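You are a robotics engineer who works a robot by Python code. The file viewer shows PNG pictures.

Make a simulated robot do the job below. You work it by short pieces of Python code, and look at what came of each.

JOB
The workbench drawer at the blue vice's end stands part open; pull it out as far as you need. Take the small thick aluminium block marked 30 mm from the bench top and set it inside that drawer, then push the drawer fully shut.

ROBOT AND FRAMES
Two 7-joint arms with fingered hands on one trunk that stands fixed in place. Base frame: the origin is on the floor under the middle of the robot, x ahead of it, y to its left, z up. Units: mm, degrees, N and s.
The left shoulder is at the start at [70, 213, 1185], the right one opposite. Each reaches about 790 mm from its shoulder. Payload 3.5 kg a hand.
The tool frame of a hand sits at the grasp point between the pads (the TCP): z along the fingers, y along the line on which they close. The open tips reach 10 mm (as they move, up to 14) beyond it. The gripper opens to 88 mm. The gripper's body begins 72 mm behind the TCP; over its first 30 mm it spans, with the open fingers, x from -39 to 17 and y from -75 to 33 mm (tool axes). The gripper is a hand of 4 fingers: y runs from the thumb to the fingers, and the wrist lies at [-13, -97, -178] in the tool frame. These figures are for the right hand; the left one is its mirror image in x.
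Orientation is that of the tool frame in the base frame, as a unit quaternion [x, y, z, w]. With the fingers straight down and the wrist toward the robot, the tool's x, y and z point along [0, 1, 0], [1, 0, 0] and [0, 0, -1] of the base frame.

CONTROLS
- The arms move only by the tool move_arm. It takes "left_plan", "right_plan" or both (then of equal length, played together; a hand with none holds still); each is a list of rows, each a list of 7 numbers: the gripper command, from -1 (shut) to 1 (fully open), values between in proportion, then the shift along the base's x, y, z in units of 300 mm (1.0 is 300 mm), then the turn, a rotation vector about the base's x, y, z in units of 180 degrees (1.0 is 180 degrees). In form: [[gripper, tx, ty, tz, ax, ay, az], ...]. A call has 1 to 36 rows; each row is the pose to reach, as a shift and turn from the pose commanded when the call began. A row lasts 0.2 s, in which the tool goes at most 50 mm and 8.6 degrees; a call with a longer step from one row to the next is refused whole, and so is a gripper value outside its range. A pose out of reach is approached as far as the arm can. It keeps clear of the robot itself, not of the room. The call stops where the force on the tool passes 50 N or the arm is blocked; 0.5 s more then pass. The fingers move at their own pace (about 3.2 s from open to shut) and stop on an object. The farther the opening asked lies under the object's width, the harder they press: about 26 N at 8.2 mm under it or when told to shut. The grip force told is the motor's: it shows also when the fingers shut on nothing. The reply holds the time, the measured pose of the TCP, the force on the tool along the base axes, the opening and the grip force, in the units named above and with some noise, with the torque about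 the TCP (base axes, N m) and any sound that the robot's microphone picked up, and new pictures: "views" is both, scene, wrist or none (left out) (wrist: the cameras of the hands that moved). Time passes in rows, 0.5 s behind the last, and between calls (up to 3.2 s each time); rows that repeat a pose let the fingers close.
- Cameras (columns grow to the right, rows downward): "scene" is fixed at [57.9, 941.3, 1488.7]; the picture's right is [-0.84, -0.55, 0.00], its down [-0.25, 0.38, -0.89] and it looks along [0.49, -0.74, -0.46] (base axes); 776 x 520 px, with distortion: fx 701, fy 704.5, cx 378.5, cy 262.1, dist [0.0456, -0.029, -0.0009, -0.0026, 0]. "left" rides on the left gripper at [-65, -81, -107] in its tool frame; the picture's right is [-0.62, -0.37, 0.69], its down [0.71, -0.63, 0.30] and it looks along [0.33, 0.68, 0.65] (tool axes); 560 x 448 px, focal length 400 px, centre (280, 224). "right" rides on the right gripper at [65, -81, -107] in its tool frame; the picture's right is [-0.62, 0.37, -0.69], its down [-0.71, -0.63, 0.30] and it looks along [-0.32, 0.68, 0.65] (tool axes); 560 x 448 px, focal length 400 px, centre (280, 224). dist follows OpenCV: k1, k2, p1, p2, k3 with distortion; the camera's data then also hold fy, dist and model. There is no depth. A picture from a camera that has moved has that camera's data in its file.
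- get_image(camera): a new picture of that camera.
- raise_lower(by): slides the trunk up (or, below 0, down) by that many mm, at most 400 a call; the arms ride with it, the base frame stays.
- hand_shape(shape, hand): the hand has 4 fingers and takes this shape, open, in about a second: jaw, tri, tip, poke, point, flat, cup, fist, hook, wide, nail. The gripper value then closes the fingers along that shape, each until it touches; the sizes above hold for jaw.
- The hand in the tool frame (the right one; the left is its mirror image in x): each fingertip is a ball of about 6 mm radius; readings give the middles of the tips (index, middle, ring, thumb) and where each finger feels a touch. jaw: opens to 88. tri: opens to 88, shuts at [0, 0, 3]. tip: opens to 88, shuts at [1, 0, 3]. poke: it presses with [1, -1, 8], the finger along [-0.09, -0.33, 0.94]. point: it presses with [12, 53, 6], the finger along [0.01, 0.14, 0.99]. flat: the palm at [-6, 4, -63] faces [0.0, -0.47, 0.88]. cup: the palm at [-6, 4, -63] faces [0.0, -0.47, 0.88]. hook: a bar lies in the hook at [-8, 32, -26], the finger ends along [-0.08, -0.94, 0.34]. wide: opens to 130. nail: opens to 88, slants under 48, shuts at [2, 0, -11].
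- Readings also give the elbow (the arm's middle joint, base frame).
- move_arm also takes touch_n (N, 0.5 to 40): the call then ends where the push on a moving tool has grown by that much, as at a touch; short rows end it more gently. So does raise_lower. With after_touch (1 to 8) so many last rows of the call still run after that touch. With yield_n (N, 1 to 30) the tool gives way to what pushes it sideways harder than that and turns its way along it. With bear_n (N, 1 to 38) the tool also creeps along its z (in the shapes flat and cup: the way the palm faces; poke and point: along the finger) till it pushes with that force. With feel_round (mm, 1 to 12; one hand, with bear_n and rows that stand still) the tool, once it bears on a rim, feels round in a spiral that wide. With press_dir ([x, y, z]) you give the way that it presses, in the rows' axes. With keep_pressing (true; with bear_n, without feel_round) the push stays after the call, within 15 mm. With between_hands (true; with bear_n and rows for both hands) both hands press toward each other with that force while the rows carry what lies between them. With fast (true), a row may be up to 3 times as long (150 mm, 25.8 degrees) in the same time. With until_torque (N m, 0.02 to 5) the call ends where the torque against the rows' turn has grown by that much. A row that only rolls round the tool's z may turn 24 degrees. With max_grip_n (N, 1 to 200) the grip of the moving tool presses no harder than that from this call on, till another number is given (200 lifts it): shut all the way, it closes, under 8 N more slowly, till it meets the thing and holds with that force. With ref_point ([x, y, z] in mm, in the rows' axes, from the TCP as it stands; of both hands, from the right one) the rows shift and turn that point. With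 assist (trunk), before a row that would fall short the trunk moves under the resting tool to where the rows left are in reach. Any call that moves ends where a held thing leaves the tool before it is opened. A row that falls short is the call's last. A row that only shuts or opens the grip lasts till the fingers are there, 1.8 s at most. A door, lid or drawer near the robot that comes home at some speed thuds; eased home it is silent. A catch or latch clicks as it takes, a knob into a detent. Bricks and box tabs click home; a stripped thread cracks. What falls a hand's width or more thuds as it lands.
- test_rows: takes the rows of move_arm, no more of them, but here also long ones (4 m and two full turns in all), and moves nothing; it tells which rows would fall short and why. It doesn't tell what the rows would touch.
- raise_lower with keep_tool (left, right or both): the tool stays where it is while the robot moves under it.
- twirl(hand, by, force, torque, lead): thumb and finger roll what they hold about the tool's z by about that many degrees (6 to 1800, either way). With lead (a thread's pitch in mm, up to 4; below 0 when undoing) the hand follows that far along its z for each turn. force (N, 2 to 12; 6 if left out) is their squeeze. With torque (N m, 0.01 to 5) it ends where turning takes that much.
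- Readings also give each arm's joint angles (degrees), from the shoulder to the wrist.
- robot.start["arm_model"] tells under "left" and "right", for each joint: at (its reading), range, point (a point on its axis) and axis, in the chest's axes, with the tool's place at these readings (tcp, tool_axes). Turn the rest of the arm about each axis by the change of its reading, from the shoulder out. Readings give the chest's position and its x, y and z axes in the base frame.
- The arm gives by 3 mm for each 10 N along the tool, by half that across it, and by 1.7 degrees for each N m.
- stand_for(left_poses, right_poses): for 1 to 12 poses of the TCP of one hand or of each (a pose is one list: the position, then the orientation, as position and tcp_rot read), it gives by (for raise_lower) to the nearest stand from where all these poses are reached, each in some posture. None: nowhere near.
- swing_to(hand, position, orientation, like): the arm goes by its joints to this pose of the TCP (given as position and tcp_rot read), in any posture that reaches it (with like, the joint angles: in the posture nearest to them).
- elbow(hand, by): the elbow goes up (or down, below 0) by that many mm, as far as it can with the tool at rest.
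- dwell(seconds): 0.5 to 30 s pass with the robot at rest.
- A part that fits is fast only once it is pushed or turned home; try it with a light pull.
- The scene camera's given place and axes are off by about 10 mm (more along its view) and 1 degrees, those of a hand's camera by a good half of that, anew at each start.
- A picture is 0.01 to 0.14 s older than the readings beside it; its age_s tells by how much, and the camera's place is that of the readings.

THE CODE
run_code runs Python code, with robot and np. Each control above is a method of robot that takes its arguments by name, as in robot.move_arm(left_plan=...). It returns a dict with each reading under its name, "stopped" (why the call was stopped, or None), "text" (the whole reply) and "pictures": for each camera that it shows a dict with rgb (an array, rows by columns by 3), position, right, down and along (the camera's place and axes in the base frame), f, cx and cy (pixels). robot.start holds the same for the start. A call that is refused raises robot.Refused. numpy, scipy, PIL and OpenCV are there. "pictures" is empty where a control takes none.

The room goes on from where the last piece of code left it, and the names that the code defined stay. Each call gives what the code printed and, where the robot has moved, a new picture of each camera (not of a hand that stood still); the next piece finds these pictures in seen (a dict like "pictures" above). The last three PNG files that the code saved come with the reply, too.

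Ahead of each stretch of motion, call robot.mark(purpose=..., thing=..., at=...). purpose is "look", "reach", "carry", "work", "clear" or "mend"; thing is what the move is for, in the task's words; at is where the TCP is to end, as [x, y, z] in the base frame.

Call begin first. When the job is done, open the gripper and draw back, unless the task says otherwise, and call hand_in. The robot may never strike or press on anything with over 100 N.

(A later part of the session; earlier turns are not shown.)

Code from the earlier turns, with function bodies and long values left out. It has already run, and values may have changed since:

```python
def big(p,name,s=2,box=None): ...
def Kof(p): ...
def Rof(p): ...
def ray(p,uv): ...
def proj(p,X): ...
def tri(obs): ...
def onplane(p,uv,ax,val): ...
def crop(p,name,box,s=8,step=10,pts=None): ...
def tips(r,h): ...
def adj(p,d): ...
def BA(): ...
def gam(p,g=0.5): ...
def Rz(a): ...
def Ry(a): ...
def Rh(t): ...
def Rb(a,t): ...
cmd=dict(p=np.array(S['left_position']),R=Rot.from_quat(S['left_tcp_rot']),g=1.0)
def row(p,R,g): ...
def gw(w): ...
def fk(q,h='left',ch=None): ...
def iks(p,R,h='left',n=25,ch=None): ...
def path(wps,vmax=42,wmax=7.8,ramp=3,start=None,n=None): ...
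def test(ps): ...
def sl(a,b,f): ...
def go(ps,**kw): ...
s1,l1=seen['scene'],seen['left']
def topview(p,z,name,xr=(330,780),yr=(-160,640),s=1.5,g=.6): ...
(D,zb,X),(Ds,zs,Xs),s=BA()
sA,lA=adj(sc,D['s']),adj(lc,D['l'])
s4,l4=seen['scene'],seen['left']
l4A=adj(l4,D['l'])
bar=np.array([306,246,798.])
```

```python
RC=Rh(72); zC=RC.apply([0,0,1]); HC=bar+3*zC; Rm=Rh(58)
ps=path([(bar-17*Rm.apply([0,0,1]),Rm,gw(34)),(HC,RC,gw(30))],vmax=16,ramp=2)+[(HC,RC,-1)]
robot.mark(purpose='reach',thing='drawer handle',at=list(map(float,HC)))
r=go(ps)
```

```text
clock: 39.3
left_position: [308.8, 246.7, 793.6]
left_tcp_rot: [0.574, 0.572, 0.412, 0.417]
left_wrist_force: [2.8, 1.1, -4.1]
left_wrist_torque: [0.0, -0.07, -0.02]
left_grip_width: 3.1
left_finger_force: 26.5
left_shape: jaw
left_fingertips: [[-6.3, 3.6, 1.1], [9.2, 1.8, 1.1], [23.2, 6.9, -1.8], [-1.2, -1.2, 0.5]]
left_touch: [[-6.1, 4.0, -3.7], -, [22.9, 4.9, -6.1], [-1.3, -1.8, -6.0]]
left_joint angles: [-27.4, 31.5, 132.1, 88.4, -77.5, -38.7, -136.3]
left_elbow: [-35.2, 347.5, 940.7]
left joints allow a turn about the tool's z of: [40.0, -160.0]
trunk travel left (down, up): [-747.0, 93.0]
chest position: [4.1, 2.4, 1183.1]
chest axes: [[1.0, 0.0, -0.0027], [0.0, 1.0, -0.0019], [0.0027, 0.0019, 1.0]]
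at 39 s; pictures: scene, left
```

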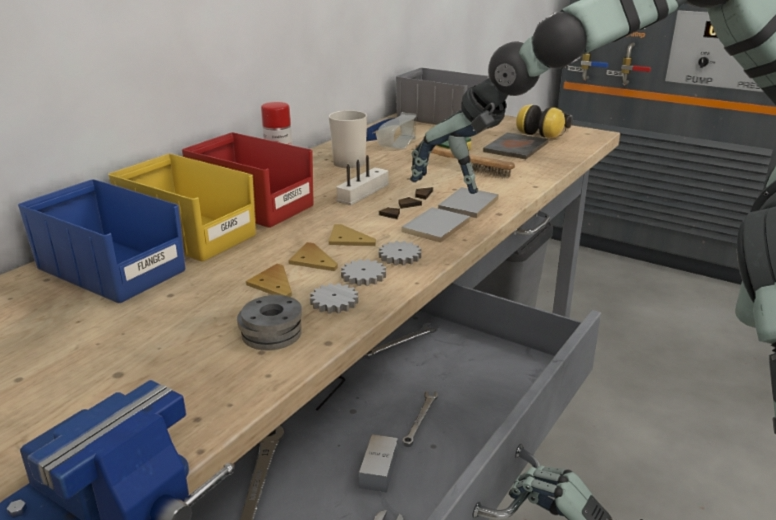

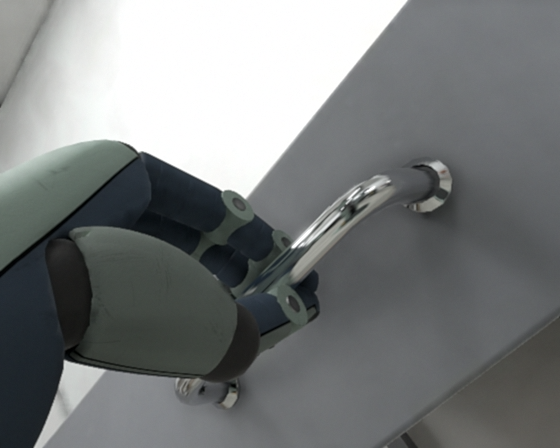

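```python
print('foot',onplane(sA,(519,451),2,799.4))
E=np.array([596,246,795.5])
ps=path([(E,RC,-1)],vmax=18,ramp=4); t=test(ps); print(len(ps),t)
if t.startswith('every'):
    robot.mark(purpose='work',thing='drawer',at=[621.,246.,795.5])
    r=go(ps)
```

```text
foot [339.  189.  799.4]
20 every row is in reach
left fingertips at the last pose, as now bent (base frame): [[598.0, 240.0, 799.0], [598.0, 255.0, 797.0], [597.0, 269.0, 801.0], [596.0, 245.0, 793.0]]
clock: 41.2
left_position: [343.3, 245.7, 793.1]
left_tcp_rot: [0.572, 0.57, 0.414, 0.42]
left_wrist_force: [-0.7, -1.0, -3.9]
left_wrist_torque: [-0.03, -0.15, 0.01]
left_grip_width: 1.5
left_finger_force: 26.2
left_shape: jaw
left_fingertips: [[-4.8, 2.9, 0.3], [8.6, 1.0, 0.3], [21.5, 2.1, -0.9], [1.3, -1.0, 0.0]]
left_touch: [-, -, -, [0.1, -3.1, -15.9]]
left_joint angles: [-22.5, 31.1, 131.9, 86.4, -75.2, -36.0, -136.6]
left_elbow: [-11.2, 345.9, 933.4]
left joints allow a turn about the tool's z of: [40.0, -160.0]
trunk travel left (down, up): [-747.0, 93.0]
chest position: [3.0, 2.1, 1184.3]
chest axes: [[1.0, 0.0, -0.0023], [0.0, 1.0, -0.0014], [0.0023, 0.0014, 1.0]]
stopped in row 4 (left hand): the held thing left the tool; the commanded pose is now the measured one
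at 41 s; pictures: scene, left
```

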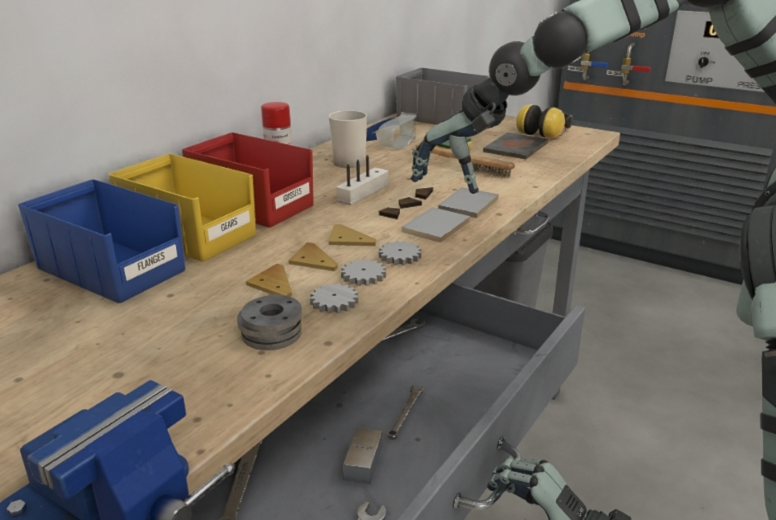

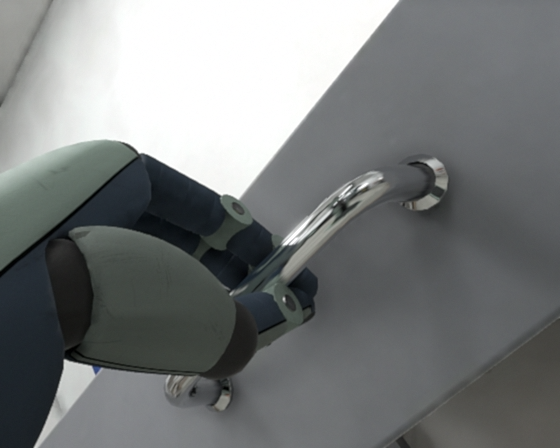

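```python
E=np.array([606,246,792.5])
ps=path([(E,RC,-1)],vmax=17,ramp=4); t=test(ps+[(E+[50,0,0],RC,-1)]); print(len(ps),t)
if t.startswith('every'):
    robot.mark(purpose='work',thing='drawer',at=[635.,246.,792.5])
    r=go(ps)
```

```text
20 left hand would fall short: row 21 (row 21: joint 3 at its end (1 is at the shoulder); short by 8.0 mm and 0.0 degrees; another posture of the arm reaches the last pose; with assist the robot looks for a place from which the rows are in reach)
left fingertips at the last pose, as now bent (base frame): [[657.0, 241.0, 796.0], [655.0, 255.0, 794.0], [654.0, 268.0, 795.0], [655.0, 247.0, 792.0]]
at 41 s; pictures: scene
```

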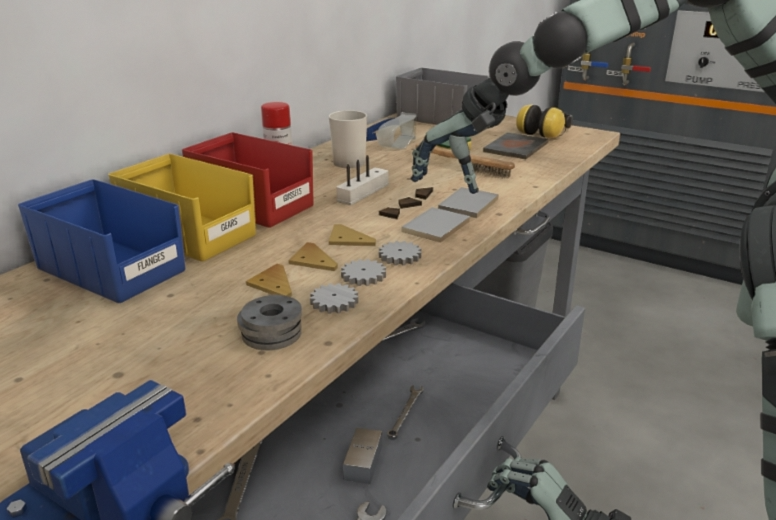

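```python
RE=Rh(70)
ps=path([(E,RE,-1)],vmax=17,ramp=4); t=test(ps+[(E+[42,0,0],RE,-1)]); print(len(ps),t)
if test(ps).startswith('every'):
    robot.mark(purpose='work',thing='drawer',at=[635.,246.,792.5])
    r=go(ps)
```

```text
20 every row is in reach
left fingertips at the last pose, as now bent (base frame): [[649.0, 241.0, 796.0], [647.0, 255.0, 794.0], [646.0, 268.0, 795.0], [647.0, 247.0, 792.0]]
clock: 45.7
left_position: [603.6, 246.8, 790.1]
left_tcp_rot: [0.579, 0.58, 0.405, 0.406]
left_wrist_force: [-3.5, -1.7, -2.2]
left_wrist_torque: [-0.01, -0.13, 0.05]
left_grip_width: 1.5
left_finger_force: 25.8
left_shape: jaw
left_fingertips: [[-4.8, 2.9, 0.3], [9.6, 2.4, 1.3], [23.2, -1.4, -1.8], [0.8, -0.5, 0.1]]
left_touch: [-, -, -, [-0.9, -4.0, -17.5]]
left_joint angles: [19.9, 18.1, 127.9, 45.7, -58.4, -23.8, -125.4]
left_elbow: [182.3, 284.5, 920.3]
left joints allow a turn about the tool's z of: [210.0, -140.0]
trunk travel left (down, up): [-747.0, 93.0]
chest position: [5.0, 2.1, 1183.9]
chest axes: [[1.0, 0.0, -0.0034], [0.0, 1.0, -0.0012], [0.0034, 0.0012, 1.0]]
at 46 s; pictures: scene, left
```

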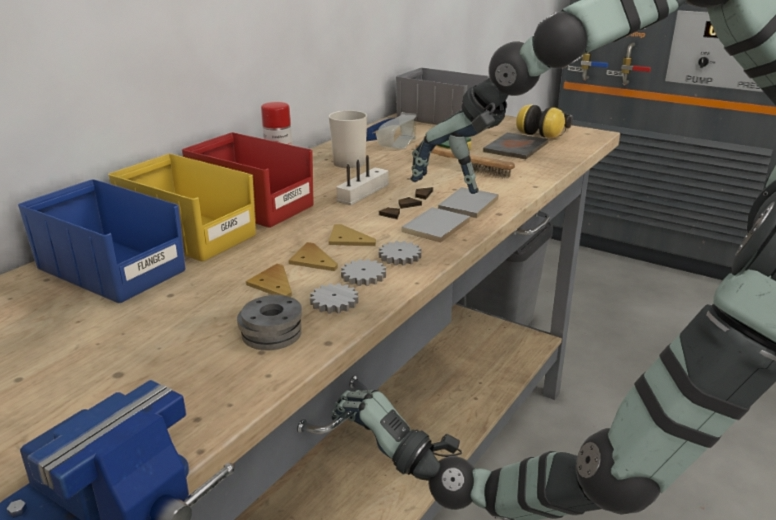

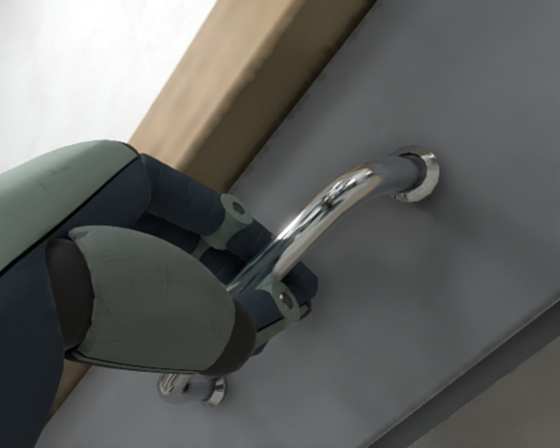

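```python
s5=seen['scene']
print('foot',onplane(sA,(300.5,426.5),2,799.4),onplane(sA,(354.5,382),2,799.4))
ps=[(np.array([x,246,792.5]),RE,-1) for x in np.arange(609,649,3.)]
r=go(ps,touch_n=7)
s6=robot.get_image(camera='scene')['pictures']['scene']
crop(gam(s5,.7),'a.png',(280,250,500,450),5,20)
crop(gam(s6,.7),'b.png',(280,250,500,450),5,20,pts=proj(sA,[[653.5,317.3,799.4],[653.5,188.3,799.4]]))
```

```text
foot [627.4 318.  799.4] [624.3 187.5 799.4]
clock: 48.7
left_position: [641.0, 246.3, 790.7]
left_tcp_rot: [0.578, 0.58, 0.406, 0.406]
left_wrist_force: [7.6, 0.0, -11.0]
left_wrist_torque: [-0.01, -0.26, -0.02]
left_grip_width: 1.0
left_finger_force: 26.0
left_shape: jaw
left_fingertips: [[-5.5, -0.4, 0.5], [8.8, 5.6, 2.8], [23.1, -3.3, -1.4], [1.7, 1.8, -1.8]]
left_touch: [-, -, -, [0.0, -6.6, -25.8]]
left_joint angles: [27.0, 10.5, 134.0, 29.5, -54.6, -32.2, -123.4]
left_elbow: [224.1, 247.7, 930.3]
left joints allow a turn about the tool's z of: [210.0, -140.0]
trunk travel left (down, up): [-746.0, 94.0]
chest position: [7.4, 1.7, 1182.4]
chest axes: [[1.0, -0.0002, -0.006], [0.0001, 1.0, -0.0018], [0.006, 0.0018, 1.0]]
stopped in row 13 (left hand): the force on the tool changed by as much as was asked; the commanded pose now lies on the row's line, as far along as the tool got
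at 49 s; pictures: scene, left, a.png, b.png
```

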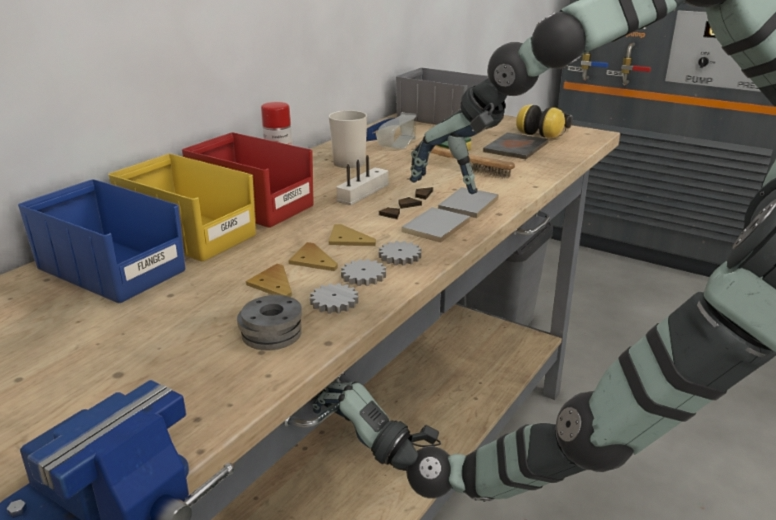

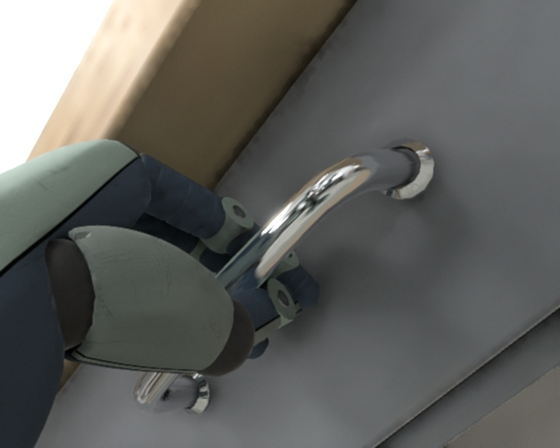

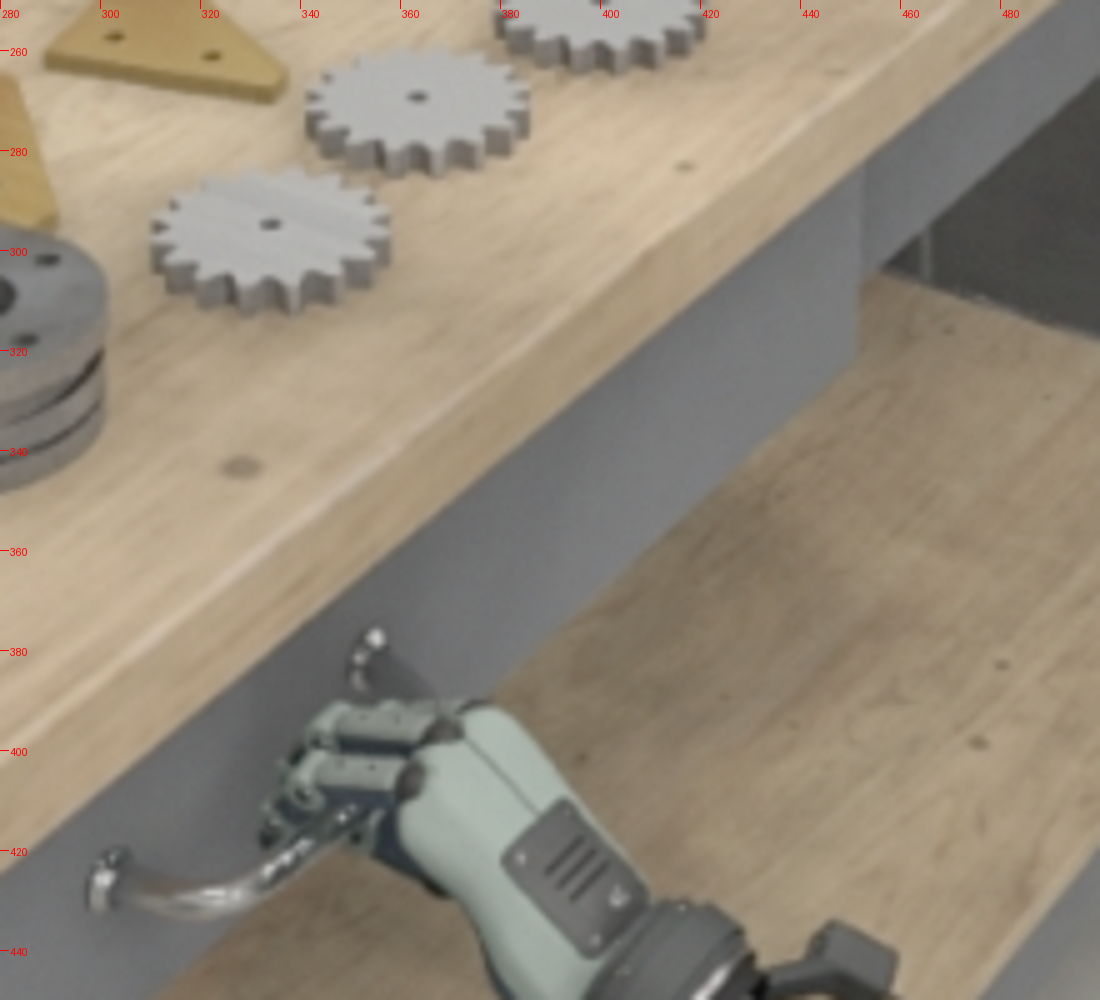

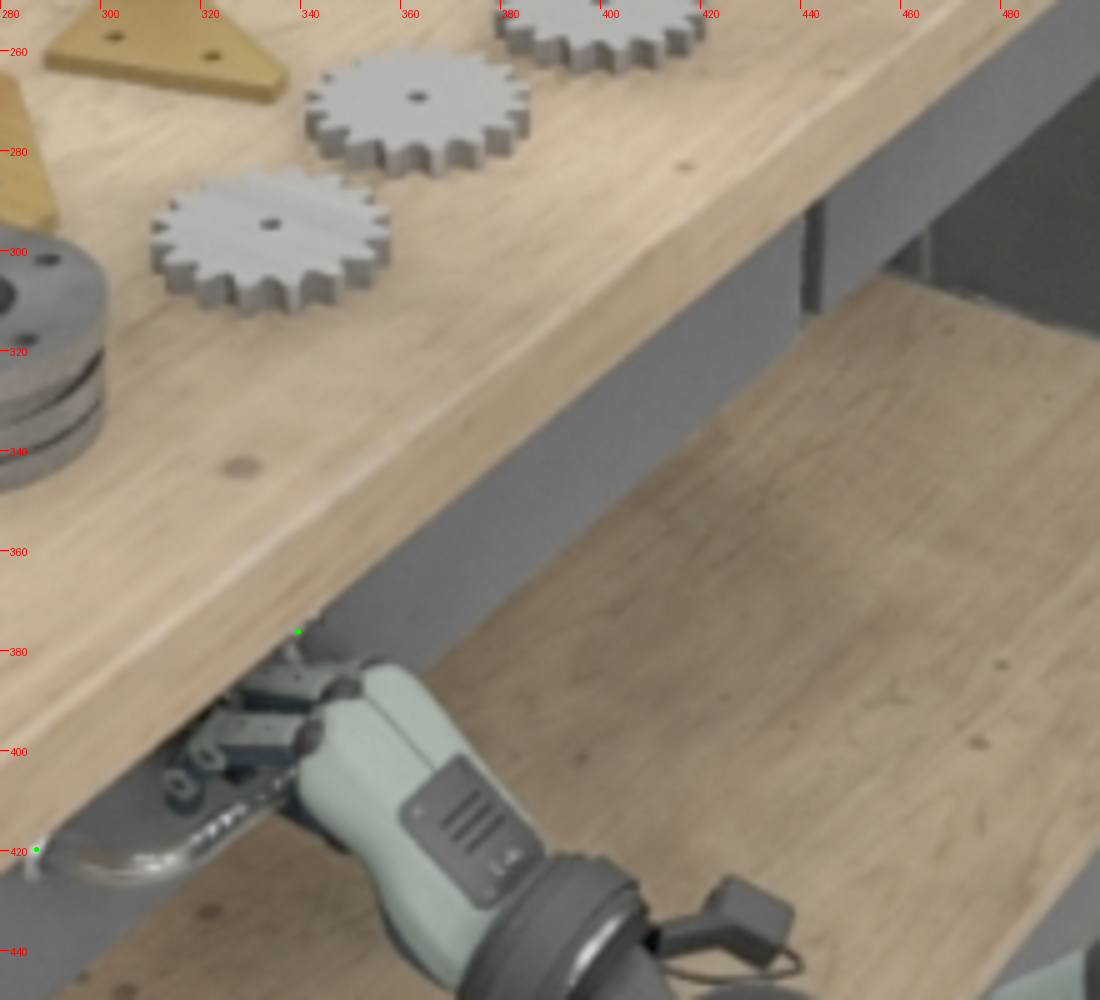

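```python
cmd.update(p=np.array([641,246,792.5]),R=RE)
robot.mark(purpose='clear',thing='drawer handle',at=[470.,280.,860.])
r=go([(cmd['p'].copy(),RE,gw(35))])
print(tips(r,'left'))
```

```text
clock: 50.8
left_position: [637.4, 245.0, 791.0]
left_tcp_rot: [0.578, 0.58, 0.405, 0.406]
left_wrist_force: [-3.8, 0.1, -1.7]
left_mean force: [-1.56, -0.17, -0.67]
left_wrist_torque: [0.04, -0.09, -0.02]
left_grip_width: 34.8
left_finger_force: 0.0
left_shape: jaw
left_fingertips: [[-4.2, 22.7, 3.2], [8.4, 23.9, 2.9], [22.2, 24.2, 0.0], [0.2, -23.6, 2.8]]
left_touch: [[-8.0, 23.9, 9.5], -, -, -]
left_joint angles: [26.9, 10.4, 134.0, 29.2, -54.5, -32.3, -123.3]
left_elbow: [224.1, 247.7, 930.3]
left joints allow a turn about the tool's z of: [210.0, -140.0]
trunk travel left (down, up): [-746.0, 94.0]
chest position: [3.7, 0.7, 1182.4]
chest axes: [[1.0, 0.0, -0.0028], [0.0, 1.0, -0.0009], [0.0028, 0.0009, 1.0]]
heard: click
[[648.2 240.9 811.3]
 [648.3 253.5 812.4]
 [645.6 267.3 813.7]
 [632.  245.1 767.9]]
at 51 s; pictures: scene, left
```

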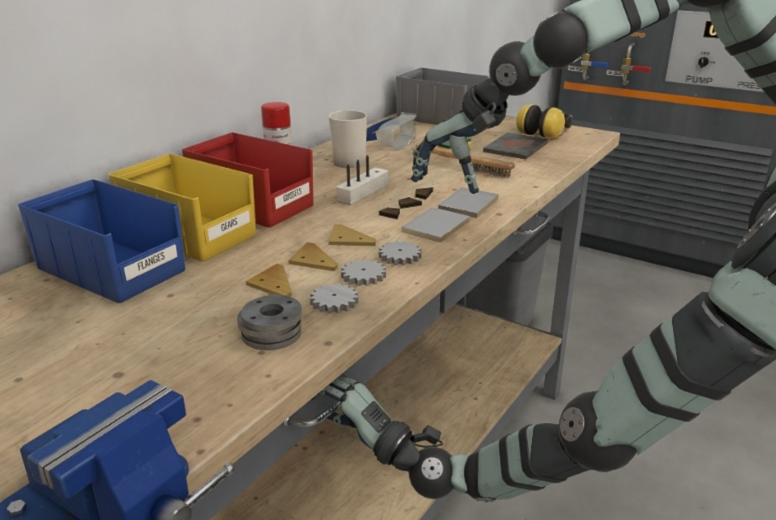

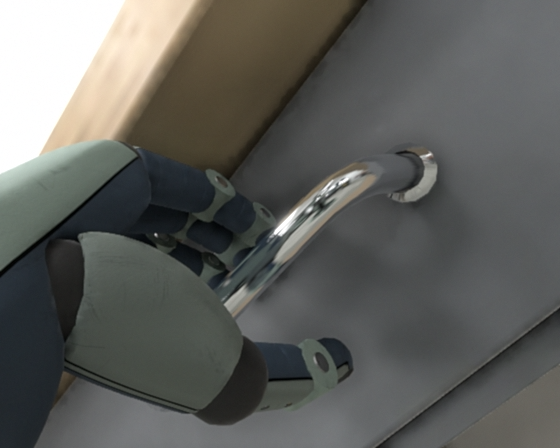

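```python
ps=path([([622,246,798],RE,gw(35)),([570,246,799],RE,gw(35)),([520,252,808],Rh(66),gw(60)),([470,265,830],Rh(58),1.0)],vmax=22,ramp=3)
t=test(ps); print(len(ps),t,[w[0] for w in ps[:5]])
if t.startswith('every'):
    robot.mark(purpose='clear',thing='drawer handle',at=[470.,265.,830.])
    r=go(ps)
    s7=robot.get_image(camera='scene')['pictures']['scene']
    ln=[[653.5,y,742.5] for y in range(-500,500,50)]
    crop(gam(s7,.7),'a.png',(260,200,560,470),4,20,pts=proj(sA,[[653.5,317.3,799.4],[653.5,188.3,799.4]]+ln))
```

```text
12 every row is in reach
left fingertips at the last pose, as now bent (base frame): [[481.0, 261.0, 849.0], [481.0, 274.0, 850.0], [479.0, 288.0, 851.0], [456.0, 265.0, 809.0]] [array([636.3, 246. , 794.3]), array([626.9, 246. , 797.3]), array([611.9, 246. , 798.3]), array([592. , 246. , 798.6]), array([572. , 246. , 798.9])]
clock: 53.7
left_position: [466.2, 265.3, 831.9]
left_tcp_rot: [0.616, 0.62, 0.346, 0.341]
left_wrist_force: [-0.5, 0.6, -0.4]
left_wrist_torque: [-0.01, 0.01, 0.02]
left_grip_width: 77.7
left_finger_force: 0.1
left_shape: jaw
left_fingertips: [[-4.3, 44.1, 4.1], [9.4, 44.3, 3.8], [23.9, 45.1, 1.0], [-0.6, -45.3, 2.1]]
left_joint angles: [2.9, 50.0, 113.9, 101.9, -68.2, 3.2, -141.3]
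left_elbow: [92.3, 424.4, 973.0]
left joints allow a turn about the tool's z of: [60.0, -90.0]
trunk travel left (down, up): [-746.0, 94.0]
chest position: [3.4, 1.6, 1183.5]
chest axes: [[1.0, 0.0, -0.0024], [0.0, 1.0, -0.0014], [0.0024, 0.0014, 1.0]]
at 54 s; pictures: scene, left, a.png
```

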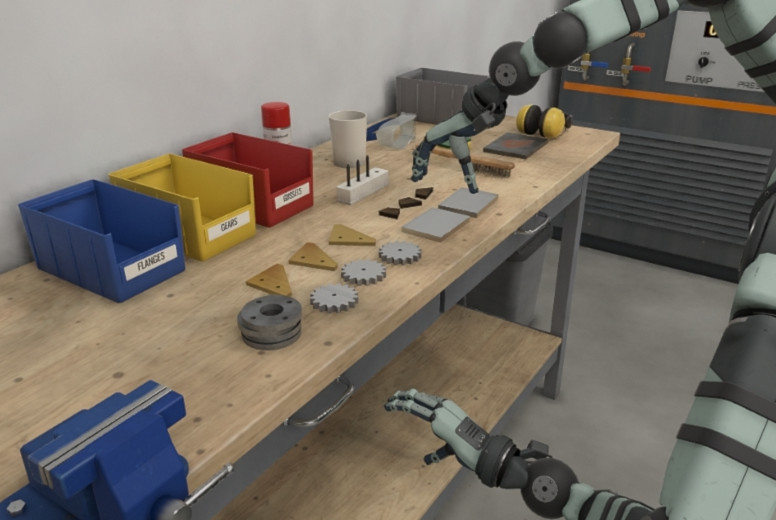

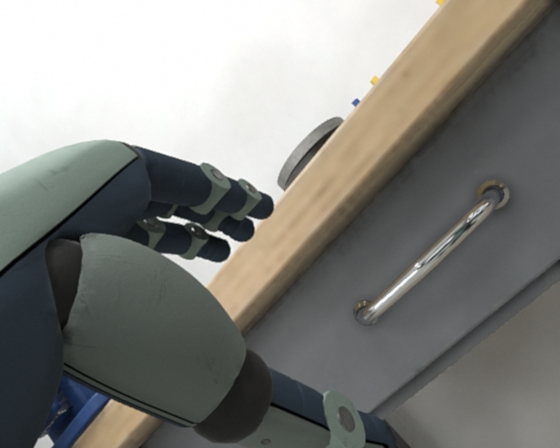

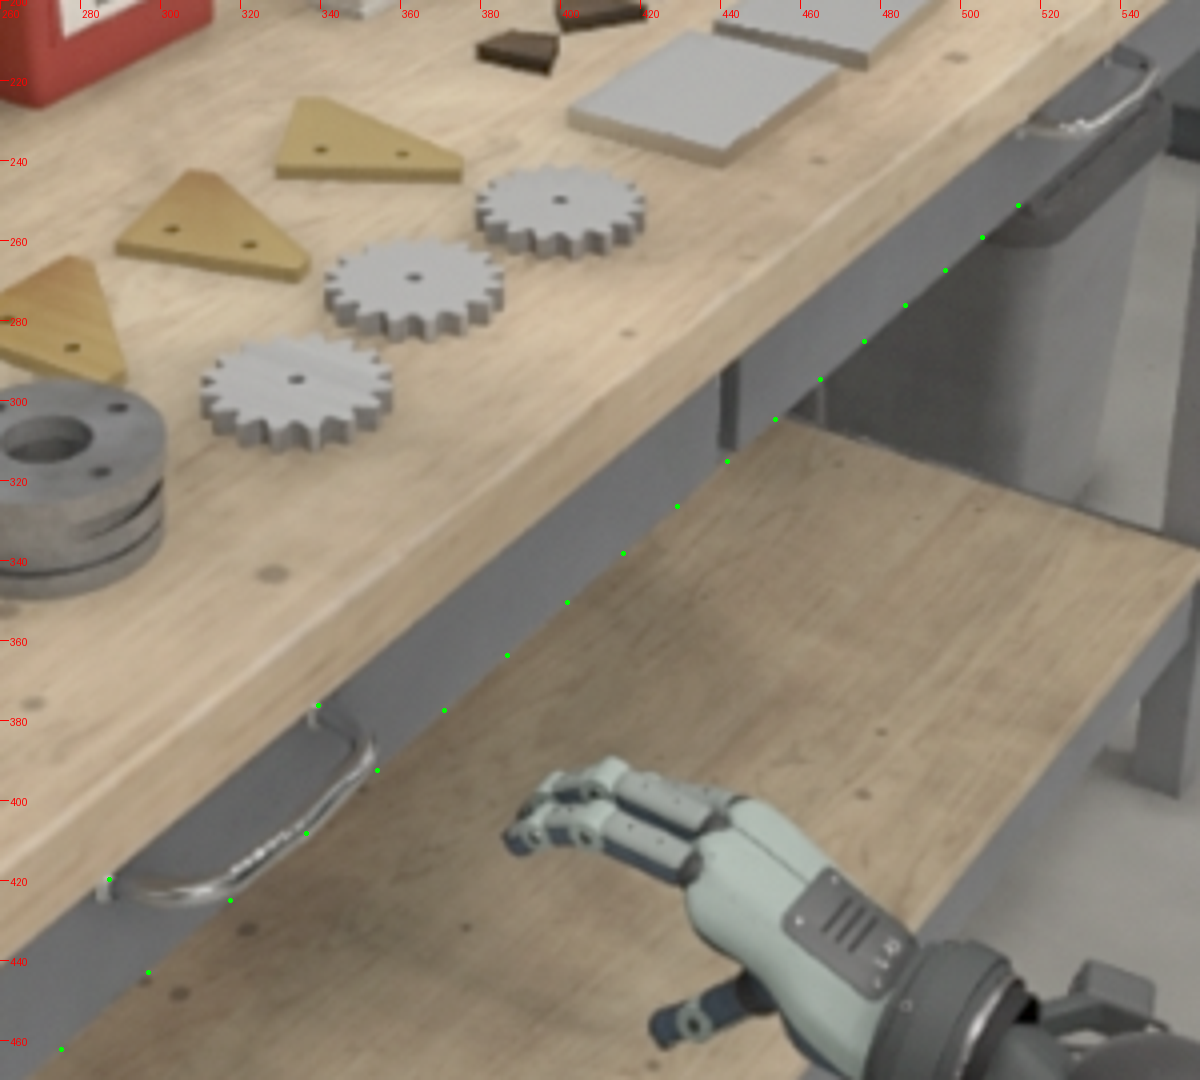

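Request:
hand_in()

```text
Handed in.
```

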